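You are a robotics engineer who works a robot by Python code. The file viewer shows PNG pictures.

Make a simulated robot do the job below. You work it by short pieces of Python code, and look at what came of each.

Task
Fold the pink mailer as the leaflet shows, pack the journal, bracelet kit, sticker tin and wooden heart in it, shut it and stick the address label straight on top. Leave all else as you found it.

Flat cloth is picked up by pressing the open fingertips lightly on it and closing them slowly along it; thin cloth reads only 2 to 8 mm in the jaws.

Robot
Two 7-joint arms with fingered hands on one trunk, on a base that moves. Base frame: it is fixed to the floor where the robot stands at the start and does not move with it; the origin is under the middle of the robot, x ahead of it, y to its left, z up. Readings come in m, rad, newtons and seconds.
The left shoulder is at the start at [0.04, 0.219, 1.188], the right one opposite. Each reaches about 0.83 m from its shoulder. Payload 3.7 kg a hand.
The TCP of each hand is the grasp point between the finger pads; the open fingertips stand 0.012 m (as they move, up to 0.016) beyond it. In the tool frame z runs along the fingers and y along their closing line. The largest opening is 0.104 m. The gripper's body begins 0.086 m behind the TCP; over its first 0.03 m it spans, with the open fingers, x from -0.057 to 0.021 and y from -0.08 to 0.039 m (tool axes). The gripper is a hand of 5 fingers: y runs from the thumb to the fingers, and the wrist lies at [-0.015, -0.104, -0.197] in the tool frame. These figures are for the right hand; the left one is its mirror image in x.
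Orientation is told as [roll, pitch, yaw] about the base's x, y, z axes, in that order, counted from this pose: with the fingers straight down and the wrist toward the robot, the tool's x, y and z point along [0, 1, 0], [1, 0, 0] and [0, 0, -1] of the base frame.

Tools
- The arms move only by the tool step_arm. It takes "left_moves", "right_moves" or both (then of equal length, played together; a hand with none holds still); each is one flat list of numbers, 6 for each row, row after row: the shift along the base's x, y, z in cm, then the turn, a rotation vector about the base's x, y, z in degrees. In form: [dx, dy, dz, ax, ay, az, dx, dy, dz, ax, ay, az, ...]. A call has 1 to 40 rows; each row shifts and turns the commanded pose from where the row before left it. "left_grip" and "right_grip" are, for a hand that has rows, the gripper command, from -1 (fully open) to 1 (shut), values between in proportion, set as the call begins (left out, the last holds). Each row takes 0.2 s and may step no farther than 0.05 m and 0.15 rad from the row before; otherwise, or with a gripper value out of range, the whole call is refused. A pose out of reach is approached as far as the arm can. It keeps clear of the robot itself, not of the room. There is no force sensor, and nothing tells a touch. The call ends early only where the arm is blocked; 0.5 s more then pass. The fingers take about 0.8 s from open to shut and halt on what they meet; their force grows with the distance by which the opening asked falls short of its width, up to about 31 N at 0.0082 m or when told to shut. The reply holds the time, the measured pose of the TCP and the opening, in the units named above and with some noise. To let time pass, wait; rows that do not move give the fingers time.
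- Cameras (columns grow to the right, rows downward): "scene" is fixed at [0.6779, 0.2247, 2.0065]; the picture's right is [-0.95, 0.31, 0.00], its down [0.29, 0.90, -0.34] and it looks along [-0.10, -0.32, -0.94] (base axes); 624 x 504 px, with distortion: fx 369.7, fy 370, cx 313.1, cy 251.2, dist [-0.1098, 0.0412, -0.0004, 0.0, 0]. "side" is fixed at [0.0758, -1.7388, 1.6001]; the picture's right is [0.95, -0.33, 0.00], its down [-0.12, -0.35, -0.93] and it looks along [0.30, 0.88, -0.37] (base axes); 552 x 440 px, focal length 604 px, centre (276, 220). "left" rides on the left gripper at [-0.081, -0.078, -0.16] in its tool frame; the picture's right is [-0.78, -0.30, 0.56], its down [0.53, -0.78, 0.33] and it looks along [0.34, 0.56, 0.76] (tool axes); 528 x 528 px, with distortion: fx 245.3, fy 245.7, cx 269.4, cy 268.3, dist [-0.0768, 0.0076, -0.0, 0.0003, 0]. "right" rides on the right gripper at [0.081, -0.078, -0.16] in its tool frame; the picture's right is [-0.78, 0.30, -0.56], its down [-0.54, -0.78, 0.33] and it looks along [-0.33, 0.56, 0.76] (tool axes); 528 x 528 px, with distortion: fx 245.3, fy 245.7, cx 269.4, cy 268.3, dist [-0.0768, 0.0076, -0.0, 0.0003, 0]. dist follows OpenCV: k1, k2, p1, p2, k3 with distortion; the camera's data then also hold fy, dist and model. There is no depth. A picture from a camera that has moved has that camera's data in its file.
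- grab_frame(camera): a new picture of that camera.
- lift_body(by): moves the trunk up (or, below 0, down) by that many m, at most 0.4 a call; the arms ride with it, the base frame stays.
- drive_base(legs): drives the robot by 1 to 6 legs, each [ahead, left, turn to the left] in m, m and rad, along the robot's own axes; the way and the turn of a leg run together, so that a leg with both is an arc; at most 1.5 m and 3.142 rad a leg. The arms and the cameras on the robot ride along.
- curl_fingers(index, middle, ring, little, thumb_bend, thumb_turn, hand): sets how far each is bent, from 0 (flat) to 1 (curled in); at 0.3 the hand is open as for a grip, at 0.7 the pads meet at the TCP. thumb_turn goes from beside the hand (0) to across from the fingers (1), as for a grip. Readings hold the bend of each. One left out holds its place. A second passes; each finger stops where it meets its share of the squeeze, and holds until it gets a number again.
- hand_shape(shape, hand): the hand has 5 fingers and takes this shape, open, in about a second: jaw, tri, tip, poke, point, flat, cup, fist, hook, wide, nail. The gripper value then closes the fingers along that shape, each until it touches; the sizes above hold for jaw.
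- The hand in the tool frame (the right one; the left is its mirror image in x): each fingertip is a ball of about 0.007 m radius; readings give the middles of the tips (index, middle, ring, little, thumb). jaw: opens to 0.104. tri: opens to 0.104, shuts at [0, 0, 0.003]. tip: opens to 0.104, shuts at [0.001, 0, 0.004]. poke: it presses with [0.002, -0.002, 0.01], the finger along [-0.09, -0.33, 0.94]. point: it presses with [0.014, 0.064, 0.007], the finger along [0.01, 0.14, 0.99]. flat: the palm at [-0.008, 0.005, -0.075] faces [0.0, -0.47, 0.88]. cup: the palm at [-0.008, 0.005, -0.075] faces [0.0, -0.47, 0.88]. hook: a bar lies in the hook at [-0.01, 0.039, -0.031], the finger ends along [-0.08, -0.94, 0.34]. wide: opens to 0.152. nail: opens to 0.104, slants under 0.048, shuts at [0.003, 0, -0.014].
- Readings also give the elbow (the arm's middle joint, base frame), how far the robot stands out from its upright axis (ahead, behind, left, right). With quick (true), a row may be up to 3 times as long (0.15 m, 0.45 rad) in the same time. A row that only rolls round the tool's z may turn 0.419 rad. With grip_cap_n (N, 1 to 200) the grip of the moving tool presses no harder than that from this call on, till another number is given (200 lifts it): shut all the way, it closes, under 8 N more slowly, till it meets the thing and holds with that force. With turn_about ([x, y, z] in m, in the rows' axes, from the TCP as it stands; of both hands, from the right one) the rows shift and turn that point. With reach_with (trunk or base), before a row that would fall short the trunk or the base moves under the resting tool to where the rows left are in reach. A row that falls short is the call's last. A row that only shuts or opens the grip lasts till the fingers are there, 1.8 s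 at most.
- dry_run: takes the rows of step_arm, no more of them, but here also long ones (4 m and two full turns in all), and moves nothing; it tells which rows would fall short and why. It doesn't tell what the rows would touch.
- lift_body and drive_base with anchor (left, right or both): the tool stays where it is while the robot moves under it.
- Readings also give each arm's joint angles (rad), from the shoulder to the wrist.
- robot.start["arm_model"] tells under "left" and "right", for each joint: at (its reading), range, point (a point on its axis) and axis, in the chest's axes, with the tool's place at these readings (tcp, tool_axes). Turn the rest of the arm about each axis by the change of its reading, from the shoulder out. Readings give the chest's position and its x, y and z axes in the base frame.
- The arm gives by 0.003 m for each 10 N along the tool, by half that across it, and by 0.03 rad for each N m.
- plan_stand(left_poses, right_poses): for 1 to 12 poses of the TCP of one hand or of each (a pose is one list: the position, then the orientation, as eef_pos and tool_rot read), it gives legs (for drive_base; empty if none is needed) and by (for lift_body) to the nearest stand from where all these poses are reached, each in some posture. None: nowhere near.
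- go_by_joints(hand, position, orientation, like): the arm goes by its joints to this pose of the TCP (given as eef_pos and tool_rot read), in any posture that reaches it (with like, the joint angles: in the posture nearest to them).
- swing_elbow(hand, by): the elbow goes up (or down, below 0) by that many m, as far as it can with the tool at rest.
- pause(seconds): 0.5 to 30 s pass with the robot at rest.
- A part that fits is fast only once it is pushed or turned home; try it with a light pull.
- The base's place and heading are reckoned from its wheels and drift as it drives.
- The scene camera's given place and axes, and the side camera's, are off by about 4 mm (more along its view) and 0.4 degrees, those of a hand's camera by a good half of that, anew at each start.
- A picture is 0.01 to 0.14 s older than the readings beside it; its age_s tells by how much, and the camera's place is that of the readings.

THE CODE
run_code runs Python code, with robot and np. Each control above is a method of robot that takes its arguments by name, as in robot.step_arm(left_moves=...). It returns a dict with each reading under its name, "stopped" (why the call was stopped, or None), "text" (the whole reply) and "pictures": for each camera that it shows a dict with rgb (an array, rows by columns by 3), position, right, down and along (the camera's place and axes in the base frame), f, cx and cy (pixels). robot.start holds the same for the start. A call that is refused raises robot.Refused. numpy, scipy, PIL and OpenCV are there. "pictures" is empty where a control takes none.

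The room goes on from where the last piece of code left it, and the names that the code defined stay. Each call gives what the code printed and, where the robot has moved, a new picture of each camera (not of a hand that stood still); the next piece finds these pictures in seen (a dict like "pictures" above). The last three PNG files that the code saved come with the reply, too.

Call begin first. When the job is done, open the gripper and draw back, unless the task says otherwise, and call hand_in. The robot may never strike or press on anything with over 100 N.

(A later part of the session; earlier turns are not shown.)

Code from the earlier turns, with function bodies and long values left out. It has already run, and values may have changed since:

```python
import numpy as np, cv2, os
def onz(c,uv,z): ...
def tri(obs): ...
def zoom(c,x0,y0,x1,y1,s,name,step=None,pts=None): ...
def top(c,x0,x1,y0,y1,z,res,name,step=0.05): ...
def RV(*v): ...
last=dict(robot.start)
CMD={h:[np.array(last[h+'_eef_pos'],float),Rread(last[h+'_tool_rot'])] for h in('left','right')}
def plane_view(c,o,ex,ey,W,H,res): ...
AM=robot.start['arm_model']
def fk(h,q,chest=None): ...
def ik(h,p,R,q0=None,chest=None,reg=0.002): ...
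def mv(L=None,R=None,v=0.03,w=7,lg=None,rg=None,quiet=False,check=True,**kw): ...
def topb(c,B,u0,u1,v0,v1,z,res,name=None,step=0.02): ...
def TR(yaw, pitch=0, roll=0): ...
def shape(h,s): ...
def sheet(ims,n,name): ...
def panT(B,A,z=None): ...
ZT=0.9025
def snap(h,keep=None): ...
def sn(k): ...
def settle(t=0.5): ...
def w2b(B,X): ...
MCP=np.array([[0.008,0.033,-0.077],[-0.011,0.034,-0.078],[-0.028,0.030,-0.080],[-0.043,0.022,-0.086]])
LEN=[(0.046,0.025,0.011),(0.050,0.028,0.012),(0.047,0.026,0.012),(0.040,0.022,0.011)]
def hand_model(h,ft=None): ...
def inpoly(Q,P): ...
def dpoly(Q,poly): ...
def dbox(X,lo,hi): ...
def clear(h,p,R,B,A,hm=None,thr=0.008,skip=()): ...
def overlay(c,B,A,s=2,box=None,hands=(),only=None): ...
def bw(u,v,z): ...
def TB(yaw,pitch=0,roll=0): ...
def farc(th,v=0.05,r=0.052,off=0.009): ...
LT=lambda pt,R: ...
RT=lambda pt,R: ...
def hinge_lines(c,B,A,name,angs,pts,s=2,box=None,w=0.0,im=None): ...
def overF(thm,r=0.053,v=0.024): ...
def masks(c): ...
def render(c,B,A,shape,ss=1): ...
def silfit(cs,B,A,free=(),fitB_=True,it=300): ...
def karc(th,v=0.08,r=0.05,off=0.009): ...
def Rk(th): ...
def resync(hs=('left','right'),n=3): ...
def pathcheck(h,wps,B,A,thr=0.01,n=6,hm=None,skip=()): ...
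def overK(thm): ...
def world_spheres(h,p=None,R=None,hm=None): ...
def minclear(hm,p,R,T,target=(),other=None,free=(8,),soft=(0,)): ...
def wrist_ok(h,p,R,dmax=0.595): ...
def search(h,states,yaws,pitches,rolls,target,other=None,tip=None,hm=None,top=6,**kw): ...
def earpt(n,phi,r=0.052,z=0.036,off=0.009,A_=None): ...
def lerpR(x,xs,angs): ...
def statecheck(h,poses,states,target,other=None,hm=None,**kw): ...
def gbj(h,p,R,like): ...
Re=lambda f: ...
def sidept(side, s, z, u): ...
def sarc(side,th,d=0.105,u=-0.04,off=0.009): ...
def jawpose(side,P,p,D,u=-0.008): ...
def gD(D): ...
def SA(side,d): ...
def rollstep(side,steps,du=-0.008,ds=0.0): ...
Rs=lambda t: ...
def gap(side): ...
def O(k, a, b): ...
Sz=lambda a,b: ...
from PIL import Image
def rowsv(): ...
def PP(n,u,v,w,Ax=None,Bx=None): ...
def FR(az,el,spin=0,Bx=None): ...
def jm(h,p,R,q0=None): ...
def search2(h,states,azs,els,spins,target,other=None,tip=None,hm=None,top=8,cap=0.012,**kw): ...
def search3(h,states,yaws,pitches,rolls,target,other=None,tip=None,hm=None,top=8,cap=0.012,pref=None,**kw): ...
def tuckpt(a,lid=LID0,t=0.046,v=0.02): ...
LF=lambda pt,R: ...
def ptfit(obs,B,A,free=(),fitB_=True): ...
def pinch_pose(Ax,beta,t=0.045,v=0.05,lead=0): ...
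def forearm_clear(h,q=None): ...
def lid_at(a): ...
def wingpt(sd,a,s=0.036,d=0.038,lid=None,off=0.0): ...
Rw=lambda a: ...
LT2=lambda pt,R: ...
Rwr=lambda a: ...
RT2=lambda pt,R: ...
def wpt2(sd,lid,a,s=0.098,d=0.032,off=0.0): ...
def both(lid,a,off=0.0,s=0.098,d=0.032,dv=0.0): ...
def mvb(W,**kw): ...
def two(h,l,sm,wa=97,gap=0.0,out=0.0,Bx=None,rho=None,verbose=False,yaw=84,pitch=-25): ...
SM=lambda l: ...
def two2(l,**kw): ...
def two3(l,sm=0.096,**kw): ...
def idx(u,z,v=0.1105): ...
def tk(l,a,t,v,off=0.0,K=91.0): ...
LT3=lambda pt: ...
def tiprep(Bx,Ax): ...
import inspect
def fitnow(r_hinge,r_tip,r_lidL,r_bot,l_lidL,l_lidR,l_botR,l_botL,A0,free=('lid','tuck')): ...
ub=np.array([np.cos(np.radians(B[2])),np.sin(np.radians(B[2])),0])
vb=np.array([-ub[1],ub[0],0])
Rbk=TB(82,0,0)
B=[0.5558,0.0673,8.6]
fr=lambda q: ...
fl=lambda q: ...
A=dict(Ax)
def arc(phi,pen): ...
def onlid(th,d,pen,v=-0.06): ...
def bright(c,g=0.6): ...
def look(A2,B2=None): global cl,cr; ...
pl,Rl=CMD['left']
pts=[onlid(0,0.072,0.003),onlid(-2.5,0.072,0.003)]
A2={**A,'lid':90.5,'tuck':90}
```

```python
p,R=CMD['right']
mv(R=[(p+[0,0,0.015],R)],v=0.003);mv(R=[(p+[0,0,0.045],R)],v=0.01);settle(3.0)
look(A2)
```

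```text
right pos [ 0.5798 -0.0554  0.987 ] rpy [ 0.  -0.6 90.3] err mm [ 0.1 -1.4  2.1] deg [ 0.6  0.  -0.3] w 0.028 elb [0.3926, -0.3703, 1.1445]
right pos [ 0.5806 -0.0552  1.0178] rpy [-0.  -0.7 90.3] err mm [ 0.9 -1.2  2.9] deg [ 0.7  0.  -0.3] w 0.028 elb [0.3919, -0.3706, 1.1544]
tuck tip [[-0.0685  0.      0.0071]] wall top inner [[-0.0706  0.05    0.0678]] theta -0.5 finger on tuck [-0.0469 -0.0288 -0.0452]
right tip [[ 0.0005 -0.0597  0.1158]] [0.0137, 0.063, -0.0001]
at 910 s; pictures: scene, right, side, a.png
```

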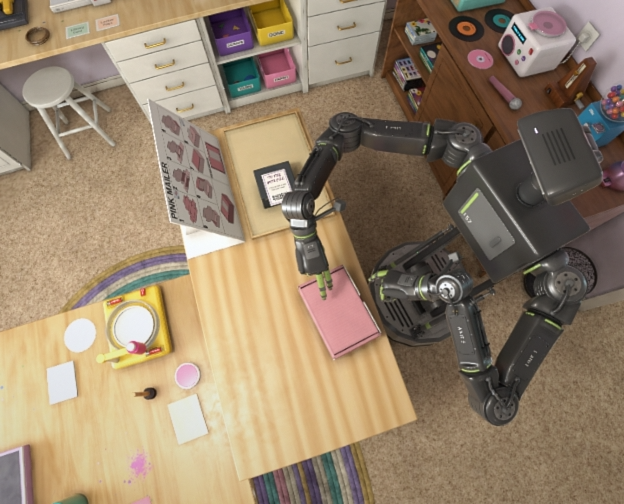

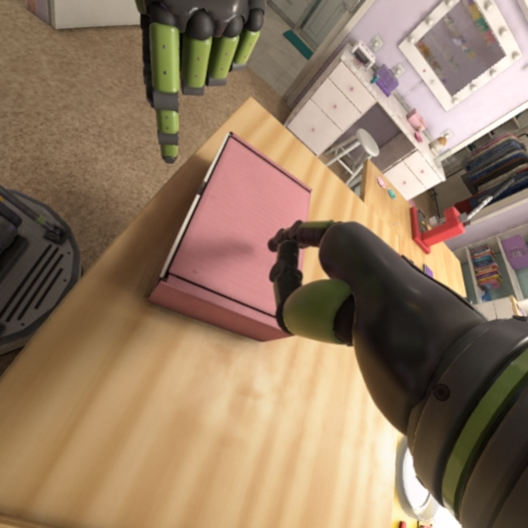

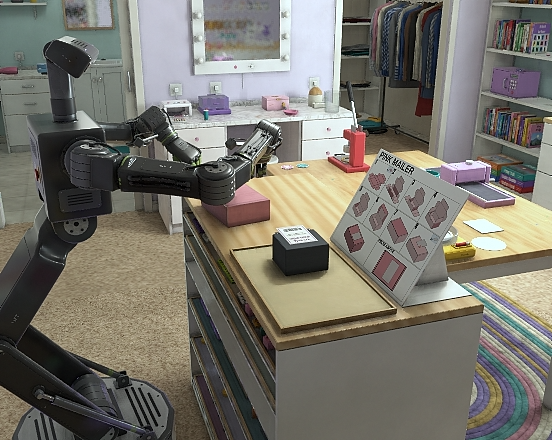

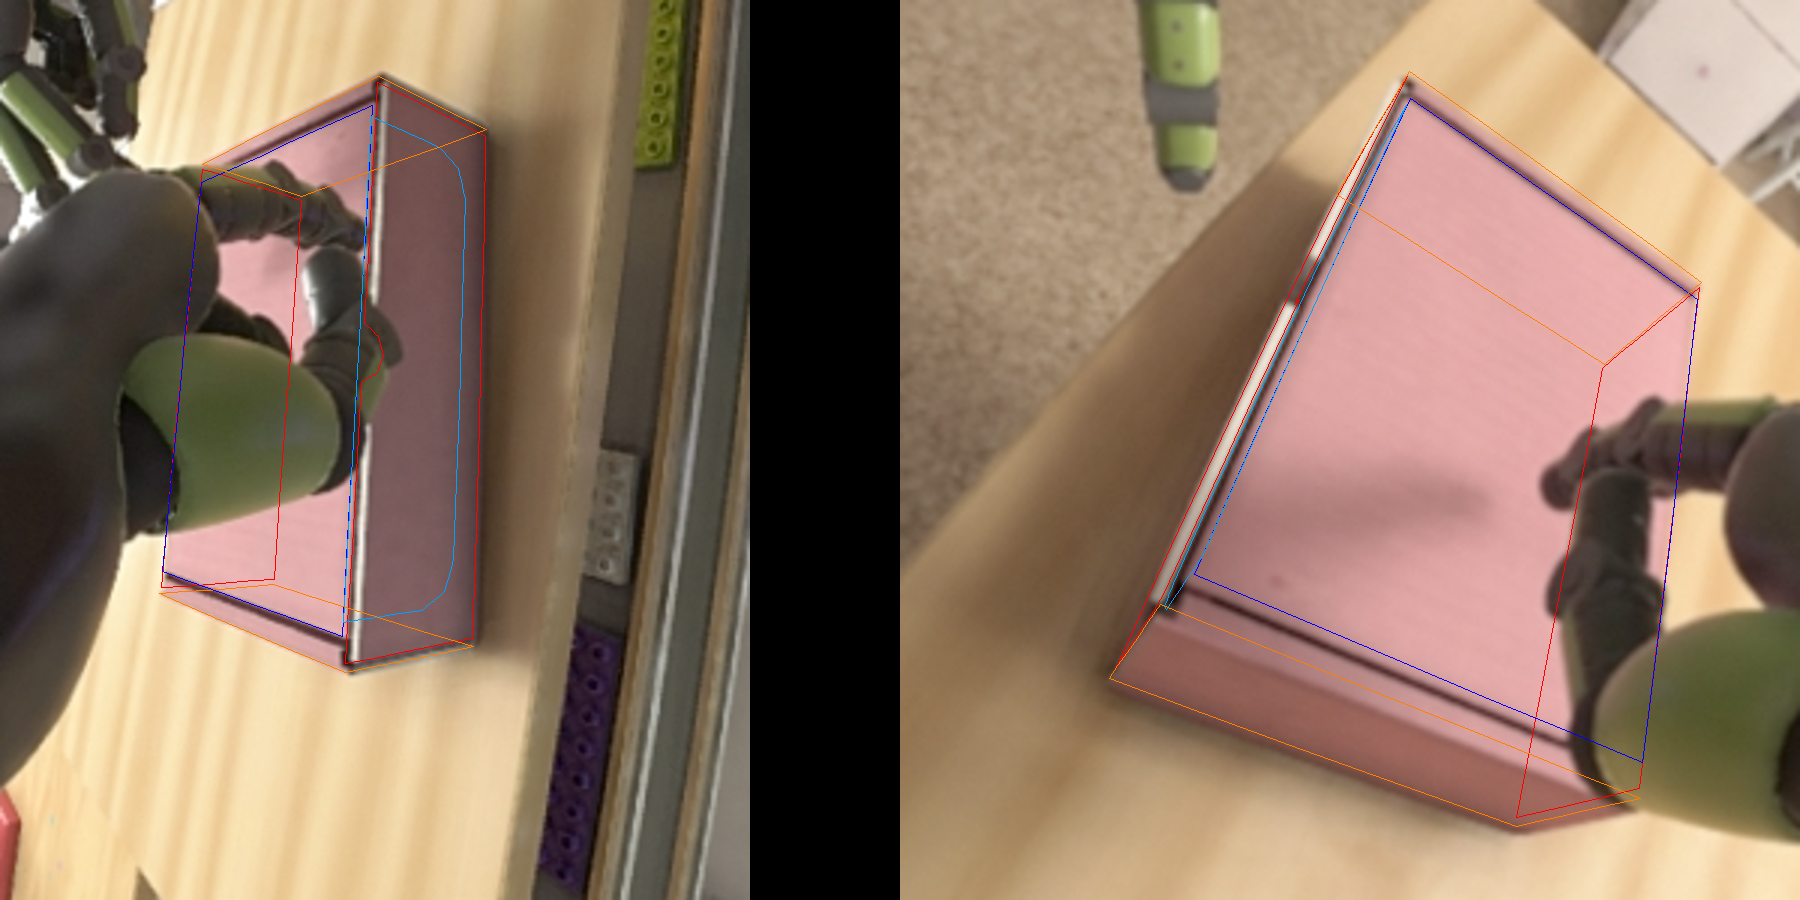

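```python
A={**A,'lid':90.5,'tuck':90,'F':89,'wL':90,'wR':90}
import os,glob
print(os.getcwd(),sorted(glob.glob('*.png'))[:80])
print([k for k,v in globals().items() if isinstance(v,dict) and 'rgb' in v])
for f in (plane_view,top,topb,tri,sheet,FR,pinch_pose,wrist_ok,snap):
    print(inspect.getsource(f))
pl,Rl=CMD['left']
mv(L=[(np.array([0.42,0.16,1.07]),Rl),(np.array([0.46,0.26,1.10]),TR(-45,0,5))],v=0.025)
```

```text
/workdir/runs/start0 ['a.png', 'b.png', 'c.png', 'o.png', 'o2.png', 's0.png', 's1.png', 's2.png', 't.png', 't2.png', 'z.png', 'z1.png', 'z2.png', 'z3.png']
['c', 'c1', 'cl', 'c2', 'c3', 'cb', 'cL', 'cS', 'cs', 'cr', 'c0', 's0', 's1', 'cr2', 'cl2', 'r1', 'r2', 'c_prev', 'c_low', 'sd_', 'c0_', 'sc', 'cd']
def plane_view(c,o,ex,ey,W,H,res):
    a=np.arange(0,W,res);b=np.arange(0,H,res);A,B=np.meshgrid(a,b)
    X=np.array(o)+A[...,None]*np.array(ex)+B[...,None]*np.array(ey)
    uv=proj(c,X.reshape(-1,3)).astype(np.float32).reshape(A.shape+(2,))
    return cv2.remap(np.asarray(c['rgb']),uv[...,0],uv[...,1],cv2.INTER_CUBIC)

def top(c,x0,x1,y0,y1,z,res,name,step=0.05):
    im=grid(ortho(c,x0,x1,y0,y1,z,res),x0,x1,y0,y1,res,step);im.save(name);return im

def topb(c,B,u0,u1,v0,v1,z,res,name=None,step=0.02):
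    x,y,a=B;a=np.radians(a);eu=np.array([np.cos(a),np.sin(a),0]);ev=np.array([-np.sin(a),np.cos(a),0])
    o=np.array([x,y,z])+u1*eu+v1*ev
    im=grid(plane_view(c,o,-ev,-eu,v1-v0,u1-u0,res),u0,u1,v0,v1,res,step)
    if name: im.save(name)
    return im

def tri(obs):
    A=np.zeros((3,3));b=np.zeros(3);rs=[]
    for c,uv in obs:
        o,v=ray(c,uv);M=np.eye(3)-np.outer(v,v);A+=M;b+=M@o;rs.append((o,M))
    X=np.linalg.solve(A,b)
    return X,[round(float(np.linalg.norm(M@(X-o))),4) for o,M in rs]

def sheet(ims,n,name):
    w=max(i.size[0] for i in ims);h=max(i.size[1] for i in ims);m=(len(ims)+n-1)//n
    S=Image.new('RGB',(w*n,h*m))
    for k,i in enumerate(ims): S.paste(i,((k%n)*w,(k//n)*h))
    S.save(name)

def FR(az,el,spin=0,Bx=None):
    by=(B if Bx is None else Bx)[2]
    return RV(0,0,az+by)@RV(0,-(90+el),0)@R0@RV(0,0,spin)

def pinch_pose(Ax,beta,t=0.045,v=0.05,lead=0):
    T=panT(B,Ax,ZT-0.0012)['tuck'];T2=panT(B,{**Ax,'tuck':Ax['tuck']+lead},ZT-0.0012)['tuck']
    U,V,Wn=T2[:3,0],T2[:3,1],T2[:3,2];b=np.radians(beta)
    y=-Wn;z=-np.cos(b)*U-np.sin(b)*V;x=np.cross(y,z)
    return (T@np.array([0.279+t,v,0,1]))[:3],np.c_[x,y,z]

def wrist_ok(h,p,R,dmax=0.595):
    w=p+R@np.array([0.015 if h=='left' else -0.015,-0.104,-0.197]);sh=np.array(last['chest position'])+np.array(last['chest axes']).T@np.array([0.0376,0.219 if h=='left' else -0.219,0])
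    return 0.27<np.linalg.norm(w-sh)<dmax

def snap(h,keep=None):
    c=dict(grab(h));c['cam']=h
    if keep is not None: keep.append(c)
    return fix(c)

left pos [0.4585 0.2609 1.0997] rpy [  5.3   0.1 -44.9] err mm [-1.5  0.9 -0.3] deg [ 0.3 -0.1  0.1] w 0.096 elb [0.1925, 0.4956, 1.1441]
at 913 s; pictures: scene, left, side
```

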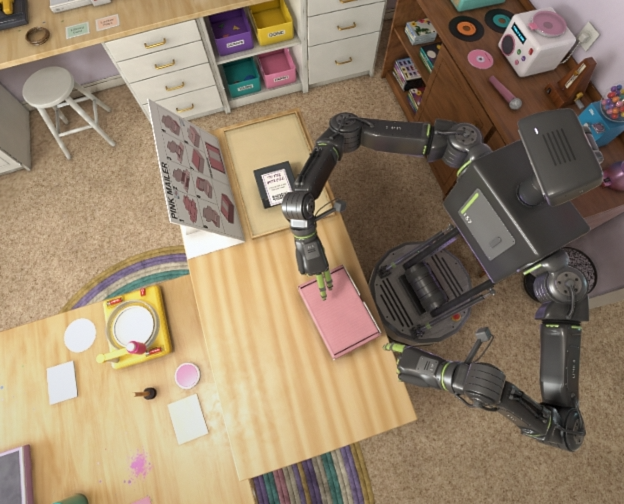

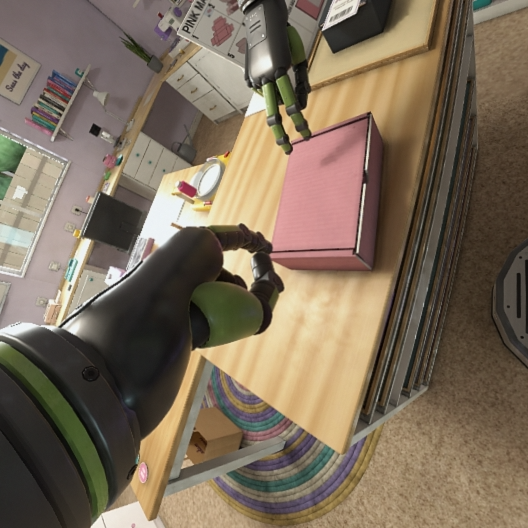

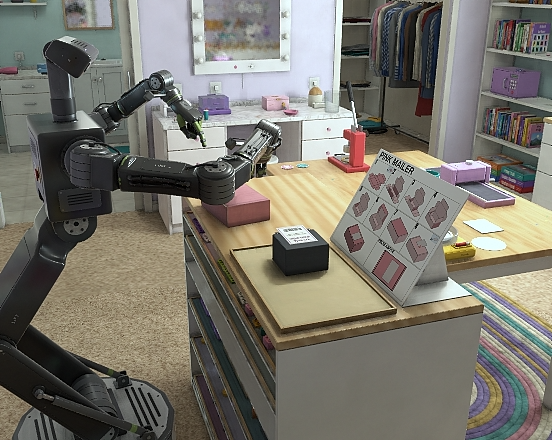

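```python
shape('right','point')
CP=np.array([0.081,-0.078,-0.16]);CA=np.array([[-0.78,0.30,-0.56],[-0.54,-0.78,0.33],[-0.33,0.56,0.76]])
def campix(p,R,X,h='right'):
    cp=CP*[1 if h=='right' else -1,1,1];ca=CA if h=='right' else np.array([[-0.78,-0.30,0.56],[0.53,-0.78,0.33],[0.34,0.56,0.76]])
    q=((np.atleast_2d(X)-p)@R-cp)@ca.T
    return 269+245*q[:,:2]/q[:,2:],q[:,2]
hm=hand_model('right');T=panT(B,A,ZT-0.0012)
tgt=np.array([[0.765,-0.47,0.92],[0.765,-0.65,0.92],[0.835,-0.47,1.04],[0.835,-0.65,1.04]]);nl=np.array([-0.87,0,0.49])
rng=np.random.default_rng(0);best=[]
for i in range(40000):
    y,pt,ro=rng.uniform(-60,30),rng.uniform(-45,10),rng.uniform(-30,30)
    p=np.array([rng.uniform(.55,.76),rng.uniform(-.72,-.35),rng.uniform(.96,1.12)]);R=TR(y,pt,ro)
    uv,d=campix(p,R,tgt)
    if d.min()<0.05 or uv.min()<25 or uv.max()>500 or not all((uv[:,0]<255)|(uv[:,1]<205)): continue
    if not wrist_ok('right',p,R,0.57): continue
    a=cv2.contourArea(uv[[0,1,3,2]].astype(np.float32))
    if len(best)>5 and a<best[5][0]: continue
    if minclear(hm,p,R,T)[0]<0.035: continue
    best.append((a,y,pt,ro,p));best.sort(key=lambda x:-x[0])
for b in best[:6]:
    R=TR(*b[1:4]);print(np.round(b[:4]),b[4],jm('right',b[4],R)[2],campix(b[4],R,tgt)[0].round().tolist())
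```

```text
[39581.   -55.   -11.    -7.] [ 0.691  -0.5646  0.9936] 0.6834741239541862 [[57.0, 305.0], [234.0, 251.0], [35.0, 47.0], [276.0, 134.0]]
[34508.   -51.   -20.   -12.] [ 0.674  -0.5621  1.0127] 0.5977543274312884 [[26.0, 286.0], [208.0, 258.0], [58.0, 40.0], [251.0, 152.0]]
[34427.   -59.    -6.   -11.] [ 0.6867 -0.542   0.9867] 0.5815550059691075 [[90.0, 283.0], [246.0, 229.0], [86.0, 29.0], [298.0, 112.0]]
[33806.   -52.   -37.    17.] [ 0.7229 -0.5876  1.0349] 1.1402309229965006 [[32.0, 444.0], [234.0, 358.0], [32.0, 225.0], [236.0, 244.0]]
[33514.   -26.   -24.     4.] [ 0.6741 -0.6216  0.9842] 1.1386591312633998 [[28.0, 240.0], [231.0, 283.0], [77.0, 52.0], [272.0, 171.0]]
[32605.   -42.   -33.    17.] [ 0.7397 -0.5986  1.0511] 1.095657122247865 [[31.0, 445.0], [240.0, 377.0], [43.0, 246.0], [250.0, 262.0]]
at 913 s; pictures: scene, right, side
```

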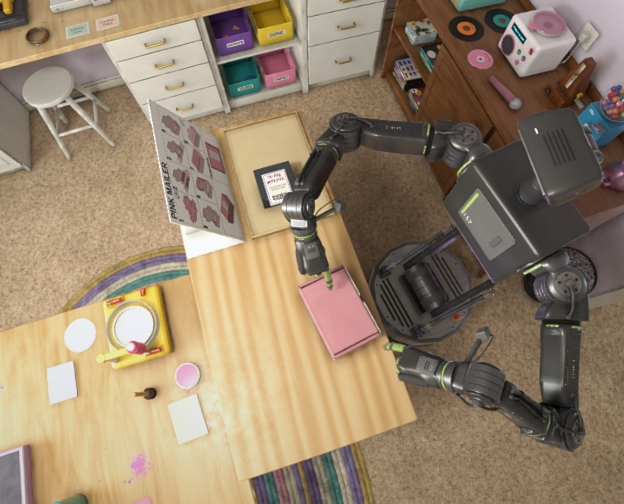

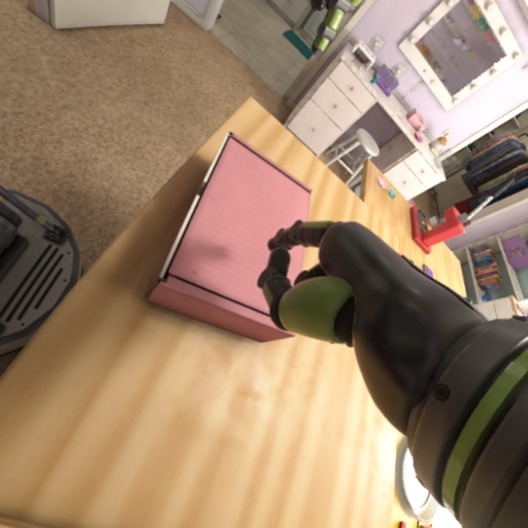

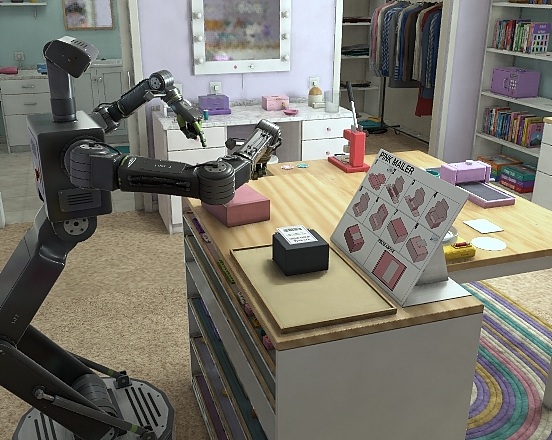

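```python
wps=[(np.array([0.60,-0.14,1.06]),TR(75,0,0)),(np.array([0.63,-0.30,1.05]),TR(45,0,0))]
pathcheck('right',wps,B,A,0.03)
mv(R=wps,v=0.03);settle(0.5);lb1=snap('right')
wps=[(np.array([0.64,-0.44,1.05]),TR(5,0,0))]
pathcheck('right',wps,B,A,0.03)
mv(R=wps,v=0.03);settle(0.5);lb2=snap('right')
wps=[(np.array([0.64,-0.58,1.05]),TR(-20,-15,0)),(np.array([0.665,-0.615,1.0]),TR(-26,-24,4))]
pathcheck('right',wps,B,A,0.03)
mv(R=wps,v=0.03);settle(0.5);lf1=snap('right')
sheet([Image.fromarray(np.asarray(c['rgb'])).resize((950,950),Image.BICUBIC) for c in (lb1,lb2)],2,'a.png')
ey=np.array([0.755-0.91,0,0.9-1.165]);ey/=np.linalg.norm(ey)
Image.fromarray(plane_view(lf1,[0.91,-0.235,1.165],[0,-1,0],ey,0.44,0.32,0.00028)).save('b.png')
```

```text
right near: {}
right pos [ 0.6303 -0.3017  1.0523] rpy [ 0.2 -0.6 45. ] err mm [ 0.3 -1.7  2.3] deg [ 0.5 -0.3  0. ] w 0.096 elb [0.2937, -0.4792, 1.1761]
right near: {}
right pos [ 0.6408 -0.4425  1.0516] rpy [ 0.3 -0.5  4.7] err mm [ 0.8 -2.5  1.6] deg [ 0.3 -0.5 -0.3] w 0.096 elb [0.2538, -0.5088, 1.1776]
right near: {}
right pos [ 0.6666 -0.6163  1.002 ] rpy [  4.2 -24.5 -26.4] err mm [ 1.6 -1.3  2. ] deg [-0.1 -0.5 -0.3] w 0.096 elb [0.2021, -0.5248, 1.1696]
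at 922 s; pictures: scene, right, side, a.png, b.png
```

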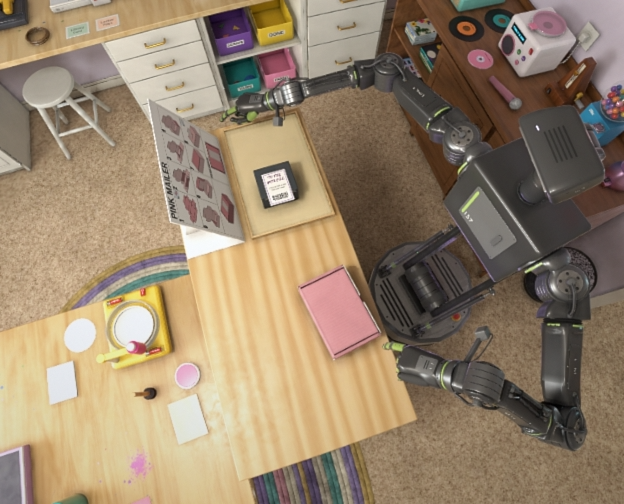

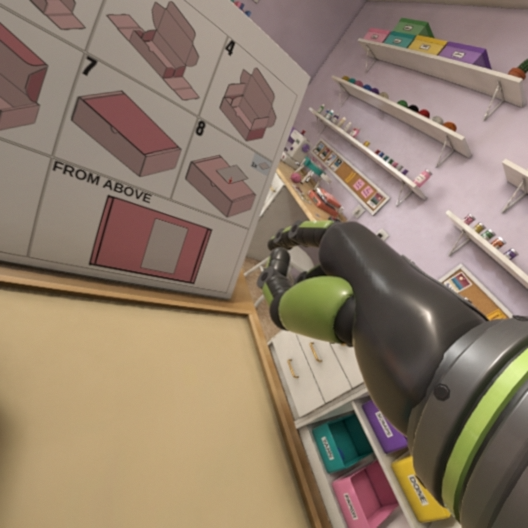

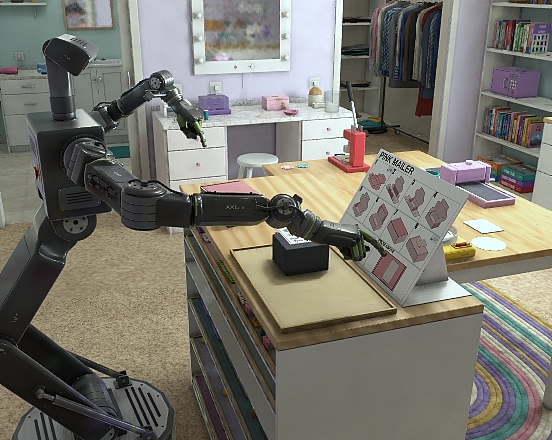

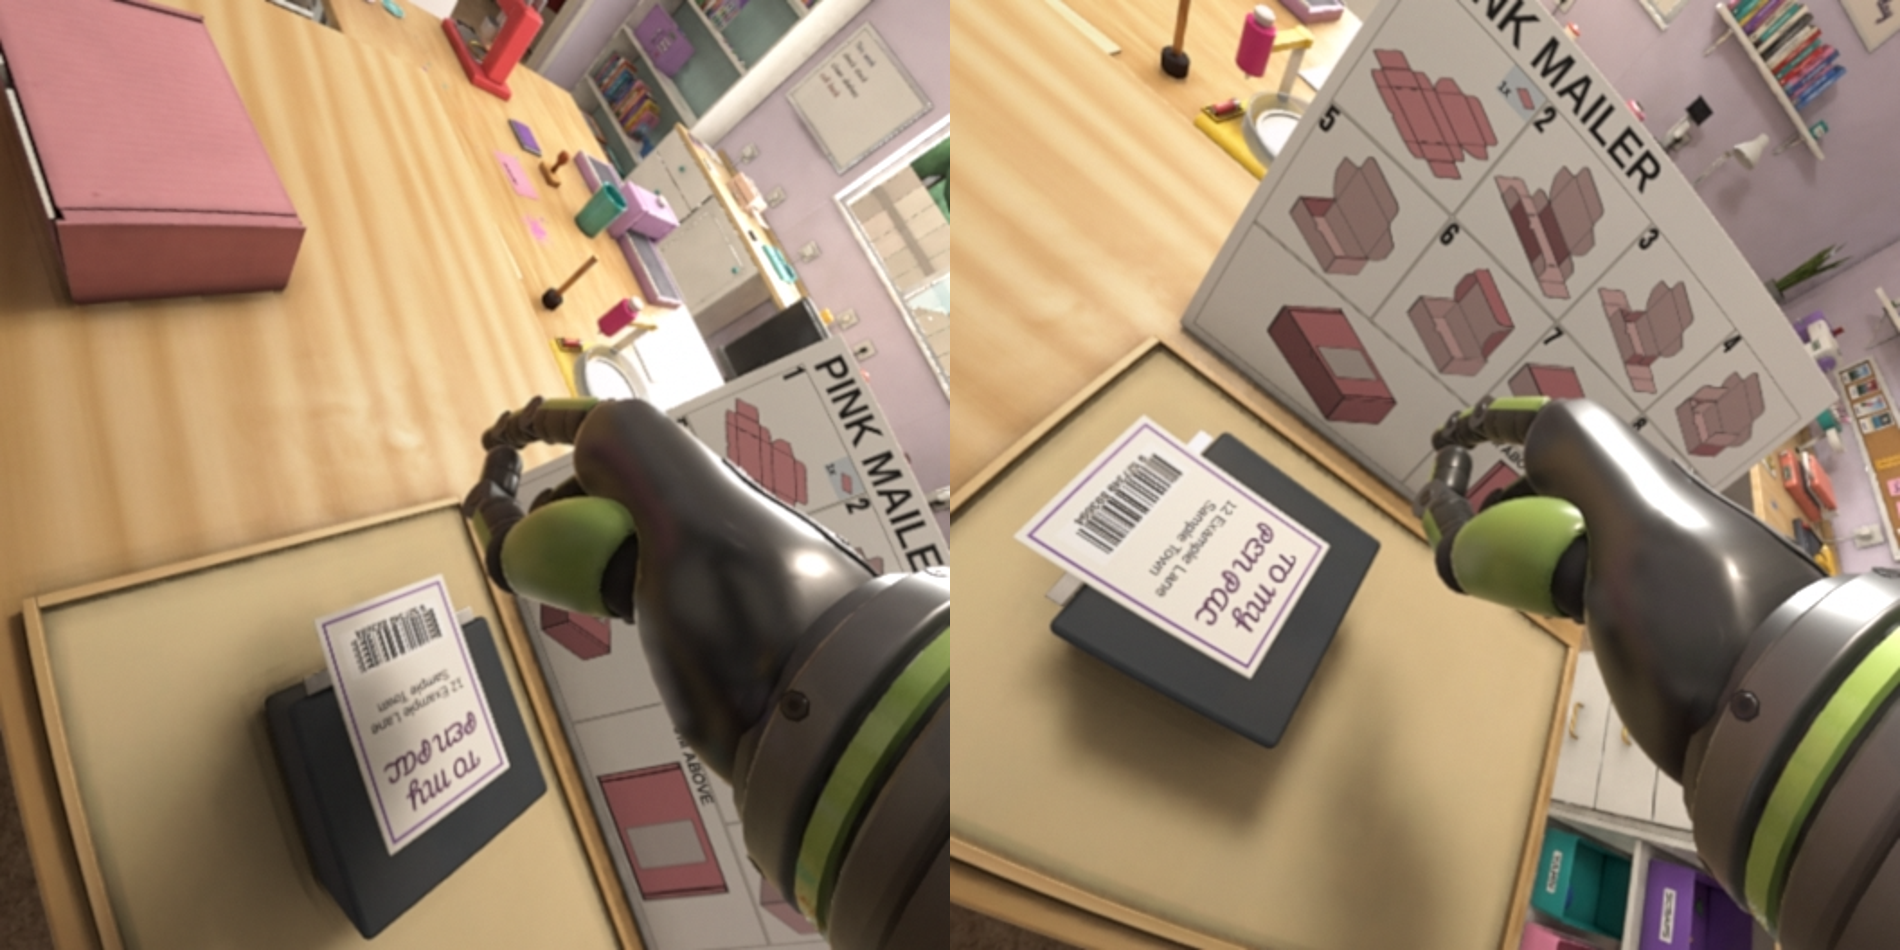

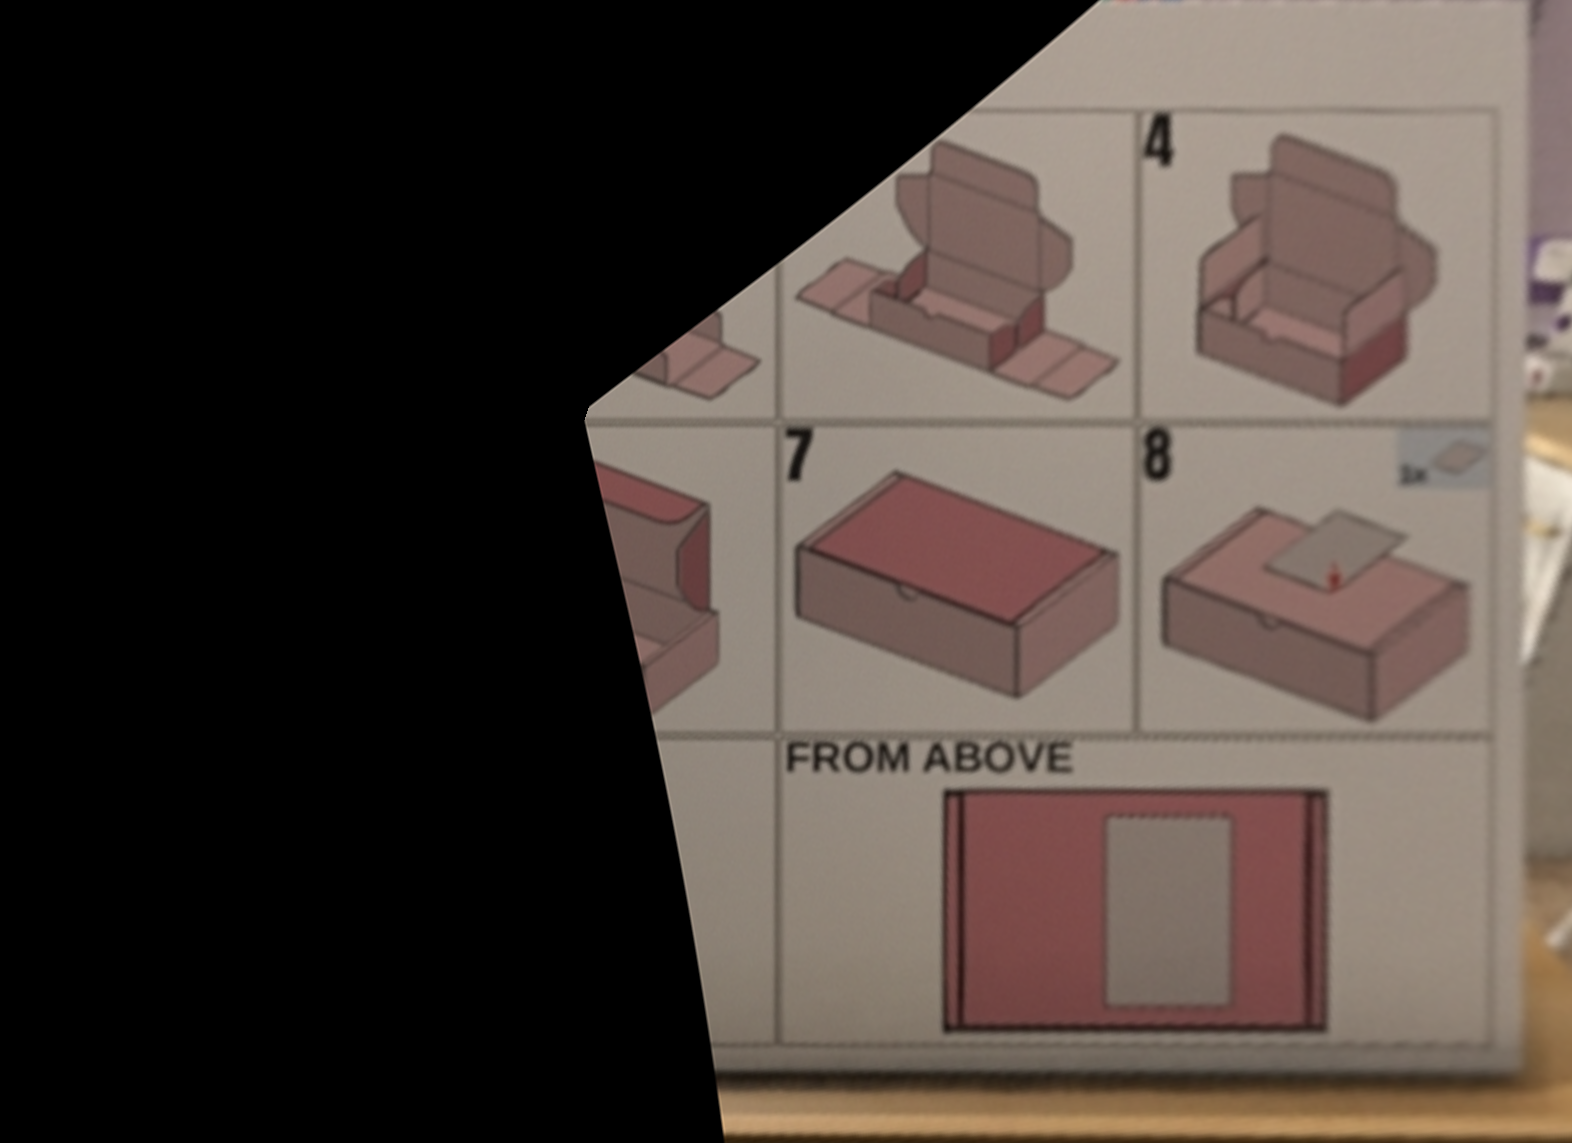

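```python
s=950/528
P1=lambda q:(q[0]/s-.5,q[1]/s-.5);P2=lambda q:((q[0]-950)/s-.5,q[1]/s-.5)
prs={'bar_near':((315,620),(1015,537)),'bar_far':((441,574),(1144,416)),'top_far':((510,765),(1329,546)),'top_near':((391,855),(1252,678)),'lip_near':((305,681),(1045,598)),'lip_far':((470,607),(1203,431)),'disp_nl':((268,694),(1050,627)),'disp_fl':((486,617),(1224,432)),'disp_fr':((547,792),(1381,545)),'disp_nr':((368,938),(1275,748))}
LP={}
for k,(a,b) in prs.items():
    X,e=tri([(lb1,P1(a)),(lb2,P2(b))]);LP[k]=X;print(k,X,e)
cs=snap('scene');cd=snap('side')
pts=np.array([LP[k] for k in ('bar_near','bar_far','top_far','top_near','lip_near','lip_far')])
zoom(cd,260,215,340,285,12,'a.png',10,pts)
im1=top(lb1,0.53,0.70,-0.47,-0.27,0.985,0.00022,'t.png',0.02);im2=top(lb2,0.53,0.70,-0.47,-0.27,0.985,0.00022,'t.png',0.02)
sheet([im1,im2],2,'b.png')
zoom(cs,245,150,310,220,12,'c.png',10,pts)
```

```text
bar_near [ 0.5758 -0.2992  0.9837] [0.0002, 0.0002]
bar_far [ 0.6513 -0.2992  0.983 ] [0.0003, 0.0003]
top_far [ 0.6507 -0.4124  0.9835] [0.0, 0.0]
top_near [ 0.5755 -0.4134  0.9813] [0.0001, 0.0001]
lip_near [ 0.5628 -0.3238  0.9853] [0.0001, 0.0001]
lip_far [ 0.6647 -0.3237  0.9796] [0.0005, 0.0005]
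disp_nl [ 0.5539 -0.3263  0.9405] [0.0014, 0.0014]
disp_fl [ 0.6689 -0.3325  0.9853] [0.0001, 0.0001]
disp_fr [ 0.67   -0.4399  0.981 ] [0.0007, 0.0007]
disp_nr [ 0.5546 -0.44    0.9777] [0.0002, 0.0002]
at 922 s; pictures: t.png, b.png, c.png
```

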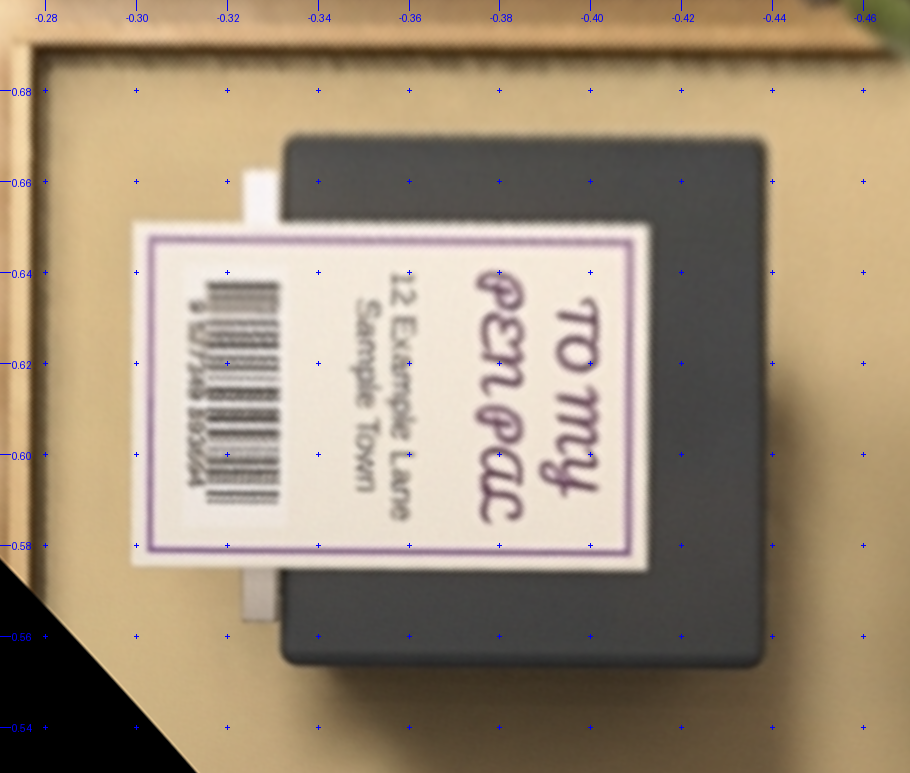

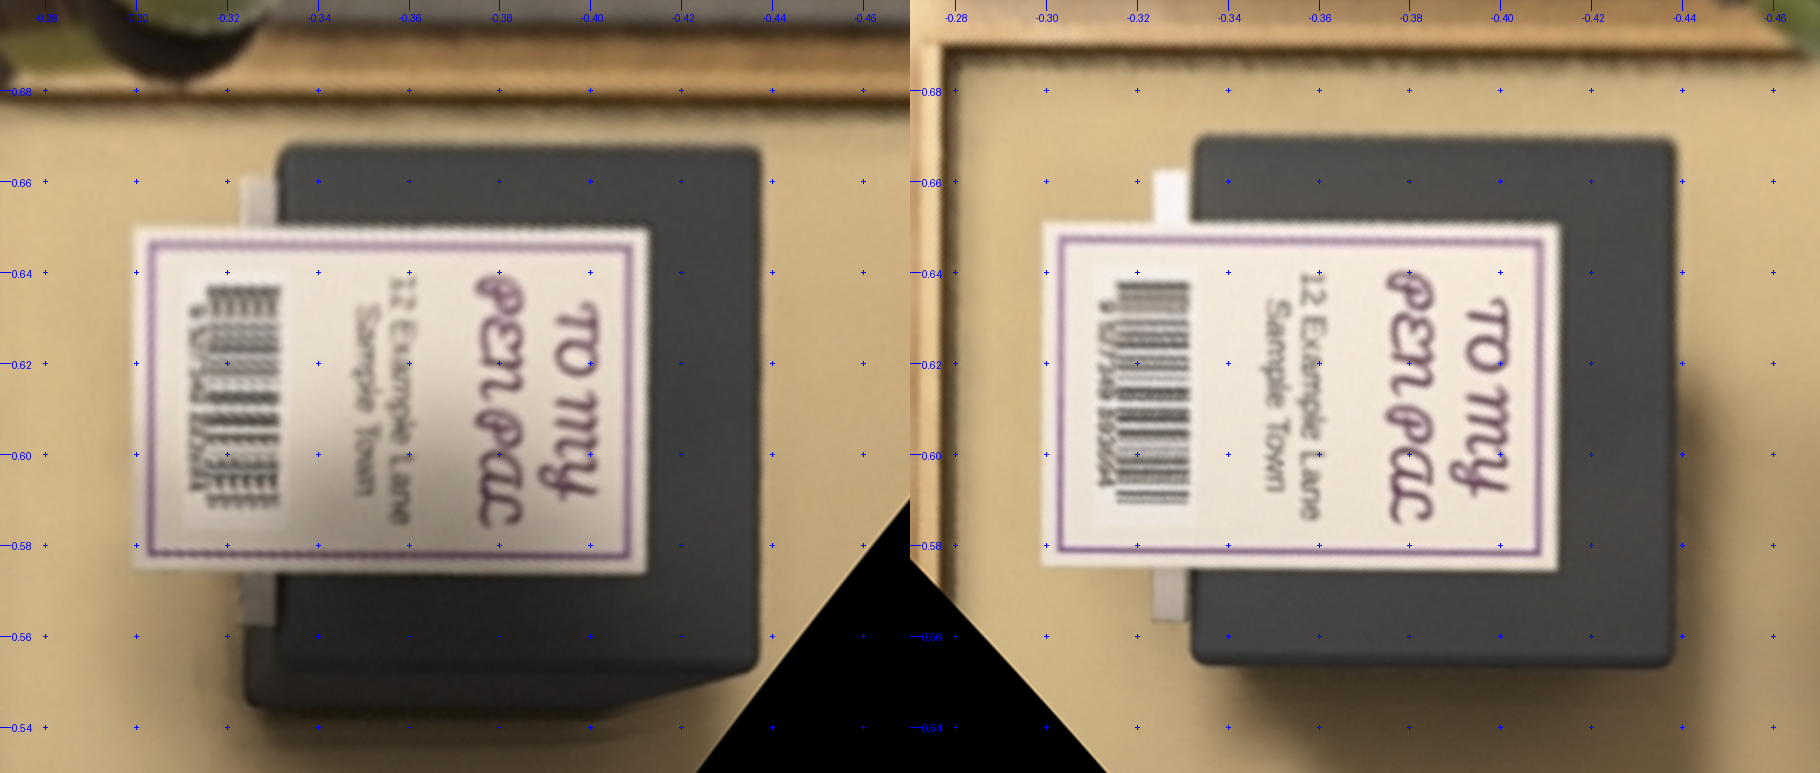

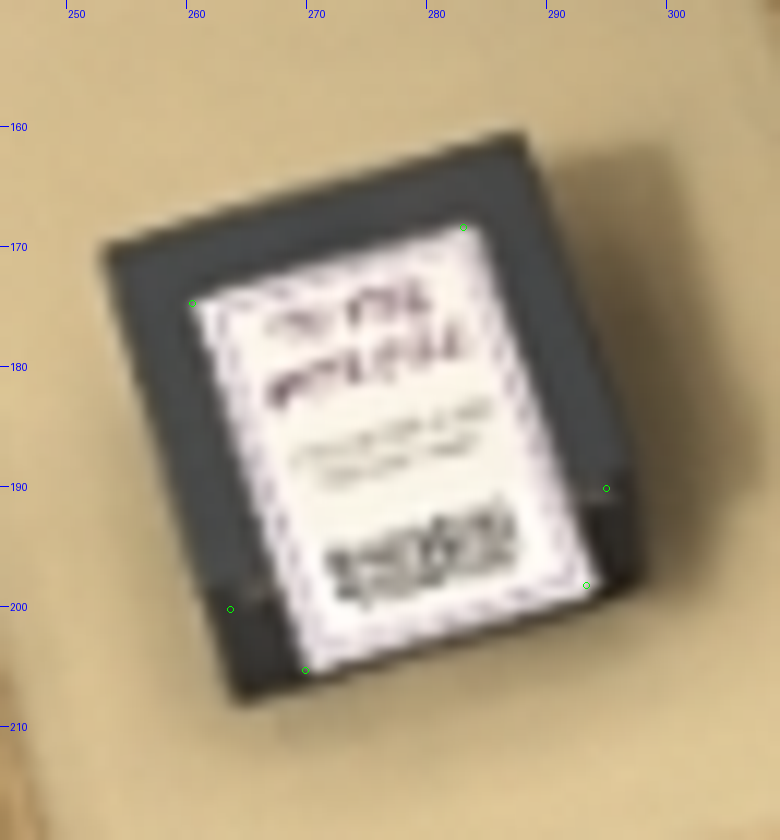

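```python
print(np.array(AM['left']['range']).round(2).tolist()); print(np.array(AM['right']['range']).round(2).tolist()); print(last['left_joint angles']); print(MCP,LEN)
```

```text
[[-1.15, 2.97], [-0.4, 2.57], [-2.57, 2.57], [0.03, 2.51], [-2.86, 2.86], [-2.01, 2.01], [-3.0, 3.0]]
[[-1.15, 2.97], [-0.4, 2.57], [-2.57, 2.57], [0.03, 2.51], [-2.86, 2.86], [-2.01, 2.01], [-3.0, 3.0]]
[1.292, 1.009, -0.801, 1.981, 1.567, -1.47, -0.038]
[[ 0.008  0.033 -0.077]
 [-0.011  0.034 -0.078]
 [-0.028  0.03  -0.08 ]
 [-0.043  0.022 -0.086]] [(0.046, 0.025, 0.011), (0.05, 0.028, 0.012), (0.047, 0.026, 0.012), (0.04, 0.022, 0.011)]
at 922 s; pictures: none, as the robot has not moved
```

```python
def PU(az,dip=0,roll=0):
    a,d=np.radians(az),np.radians(dip)
    z=np.array([np.cos(a)*np.cos(d),np.sin(a)*np.cos(d),-np.sin(d)]);y=np.array([-np.cos(a)*np.sin(d),-np.sin(a)*np.sin(d),-np.cos(d)])
    return np.c_[np.cross(y,z),y,z]@RV(0,0,roll)
def chest_at(x,y,hd,z=1.177): return (np.array([x+0.004*np.cos(hd),y+0.004*np.sin(hd),z]),RV(0,0,np.degrees(hd)))
def bestik(h,p,R,ch,n=8):
    lo,hi=np.array(AM[h]['range']).T;out=[];rg=np.random.default_rng(1)
    for i in range(n):
        q0=np.array([rg.uniform(.5,1.5),rg.uniform(0,1),rg.uniform(-1.2,0.5),1.3,rg.uniform(-2.5,2.5),rg.uniform(-1.2,1.2),rg.uniform(-2.5,2.5)])
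        q,e=ik(h,p,R,q0,ch)
        if e<0.002: out.append((round(float(np.minimum(q-lo,hi-q).min()),2),q.round(2).tolist(),fk(h,q,ch)[2][3].round(2).tolist()))
    out.sort(key=lambda x:-x[0]);return out
ppick=np.array([0.613,-0.310,0.983])
for bx in ((0.04,-0.25,0),(0.04,-0.15,-0.3),(0.0,-0.35,0)):
    ch=chest_at(*bx);print('base',bx)
    for g in (0,20):
        print(' pick',g,bestik('left',ppick,PU(-90+g),ch)[:3])
        print(' lay ',g,bestik('left',bw(-0.046,-0.019,0.10),PU(B[2]+g,16),ch)[:3])
```

```text
base (0.04, -0.25, 0)
 pick 0 [(0.8, [1.38, 0.4, -1.54, 1.17, -0.9, 0.9, -1.13], [0.38, 0.08, 1.12]), (0.66, [1.02, 0.26, -0.83, 1.17, 1.59, -1.27, 2.16], [0.35, 0.04, 1.03]), (0.61, [0.97, 0.21, -0.7, 1.17, -1.66, 1.35, -0.98], [0.35, 0.02, 1.01])]
 lay  0 [(0.18, [0.61, 0.93, -0.52, 2.33, -2.44, 1.75, 0.99], [0.21, 0.22, 1.03]), (0.18, [0.99, 1.14, -0.99, 2.33, 0.82, -1.54, -1.93], [0.21, 0.25, 1.1]), (0.18, [0.82, 1.08, -0.79, 2.33, -2.36, 1.62, 1.14], [0.21, 0.24, 1.08])]
 pick 20 [(0.79, [0.97, 0.39, -0.95, 1.52, -1.83, 0.98, -0.41], [0.34, 0.08, 1.02]), (0.73, [0.89, 0.33, -0.81, 1.52, -1.91, 1.09, -0.45], [0.33, 0.06, 1.0]), (0.59, [1.64, 0.46, -1.98, 1.52, -0.98, 0.32, -0.59], [0.37, 0.1, 1.19])]
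 lay  20 [(0.26, [1.54, 0.99, -1.62, 2.25, 0.88, -1.66, -1.39], [0.27, 0.22, 1.17]), (0.13, [1.06, 0.92, -1.05, 2.25, 0.72, -1.88, -1.61], [0.27, 0.21, 1.08]), (0.08, [0.96, 0.88, -0.93, 2.25, -2.48, 1.93, 1.47], [0.26, 0.2, 1.06])]
base (0.04, -0.15, -0.3)
 pick 0 [(0.94, [1.42, 0.63, -1.62, 1.42, -1.02, 0.65, -0.84], [0.45, 0.14, 1.14]), (0.85, [0.9, 0.45, -0.73, 1.42, -1.7, 1.16, -0.71], [0.41, 0.1, 1.01]), (0.78, [0.85, 0.39, -0.63, 1.42, -1.78, 1.23, -0.72], [0.4, 0.08, 0.99])]
 lay  0 []
 pick 20 [(0.82, [1.24, 0.66, -1.4, 1.69, -1.94, 0.64, 0.14], [0.44, 0.15, 1.09]), (0.82, [1.0, 0.6, -1.07, 1.69, -2.03, 0.84, 0.01], [0.42, 0.14, 1.04]), (0.75, [0.84, 0.5, -0.82, 1.69, -2.11, 1.0, -0.1], [0.4, 0.12, 1.0])]
 lay  20 [(0.09, [1.52, 1.02, -1.6, 2.42, 0.95, -1.91, -1.03], [0.4, 0.24, 1.17]), (0.02, [1.34, 1.02, -1.4, 2.42, -2.24, 1.99, 2.04], [0.39, 0.24, 1.14]), (0.02, [1.34, 1.02, -1.4, 2.42, 0.9, -1.99, -1.1], [0.39, 0.24, 1.14])]
base (0.0, -0.35, 0)
 pick 0 [(0.85, [1.35, 0.47, -1.43, 0.93, -0.86, 1.16, -1.36], [0.33, -0.0, 1.12]), (0.54, [1.06, 0.32, -0.66, 0.93, 1.61, -1.47, 1.91], [0.32, -0.04, 1.04]), (0.46, [1.4, 0.47, -1.55, 0.93, 2.4, -1.13, 1.74], [0.33, -0.0, 1.13])]
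 lay  0 [(0.42, [0.61, 1.23, -0.52, 2.09, -2.23, 1.36, 0.82], [0.12, 0.17, 1.09]), (0.42, [0.87, 1.32, -0.85, 2.09, 0.95, -1.26, -2.24], [0.12, 0.18, 1.13]), (0.42, [0.69, 1.27, -0.63, 2.09, -2.21, 1.32, 0.85], [0.12, 0.17, 1.11])]
 pick 20 [(0.97, [1.4, 0.65, -1.6, 1.37, -1.02, 0.67, -0.86], [0.3, 0.05, 1.13]), (0.85, [0.91, 0.46, -0.7, 1.37, -1.7, 1.16, -0.73], [0.28, -0.0, 1.01]), (0.77, [0.86, 0.4, -0.59, 1.37, -1.78, 1.23, -0.74], [0.28, -0.02, 1.0])]
 lay  20 [(0.45, [1.37, 1.2, -1.4, 2.07, 0.86, -1.46, -1.75], [0.17, 0.16, 1.15]), (0.42, [0.97, 1.13, -0.92, 2.07, 0.77, -1.59, -1.88], [0.17, 0.15, 1.1]), (0.36, [0.85, 1.08, -0.76, 2.07, -2.41, 1.65, 1.21], [0.17, 0.14, 1.08])]
at 922 s; pictures: none, as the robot has not moved
```

```python
wps=[(np.array([0.62,-0.59,1.08]),TR(-15,-15,0)),(np.array([0.50,-0.45,1.12]),TR(10,-15,0))]
pathcheck('right',wps,B,A,0.03);mv(R=wps,v=0.03)
mv(L=(np.array([0.52,0.30,1.20]),TR(-40,-20,0)),v=0.03)
pf=np.array([0.55,0.12,1.17]);Rf=PU(-60,0)
ch=(np.array(last['chest position']),np.array(last['chest axes']).T)
sol=[s for s in bestik('left',pf,Rf,ch,14) if s[1][4]<0 and s[1][5]>0];print(sol[:4])
print([onz(cs,q,0.8).round(2) for q in ((445,100),(500,190),(560,250))],[onz(cs,q,0.0).round(2) for q in ((375,80),(420,160),(370,290),(472,290))])
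```

```text
right near: {}
right pos [ 0.5001 -0.4503  1.1243] rpy [ -0.1 -15.7   9.6] err mm [ 0.1 -0.3  4.3] deg [ 0.  -0.7 -0.4] w 0.096 elb [0.0681, -0.5361, 1.2007]
left pos [0.5179 0.3011 1.1996] rpy [  0.2 -20.1 -40.2] err mm [-2.1  1.1 -0.4] deg [ 0.1 -0.2 -0.1] w 0.096 elb [0.1959, 0.4937, 1.1498]
[(0.68, [1.68, 0.9, -1.42, 1.83, -1.2, 0.88, -0.3], [0.23, 0.48, 1.21]), (0.68, [1.24, 0.75, -0.8, 1.83, -1.5, 1.24, -0.21], [0.25, 0.45, 1.12]), (0.63, [1.12, 0.65, -0.62, 1.83, -1.6, 1.38, -0.2], [0.27, 0.43, 1.09]), (0.62, [1.12, 0.64, -0.61, 1.83, -1.6, 1.38, -0.2], [0.27, 0.43, 1.09])]
[array([-0.18, -0.64,  0.8 ]), array([-0.19, -0.19,  0.8 ]), array([-0.29,  0.1 ,  0.8 ])] [array([-0.34, -1.52,  0.  ]), array([-0.37, -0.82,  0.  ]), array([ 0.24, -0.13,  0.  ]), array([-0.31,  0.06,  0.  ])]
at 927 s; pictures: scene, right, left, side
```

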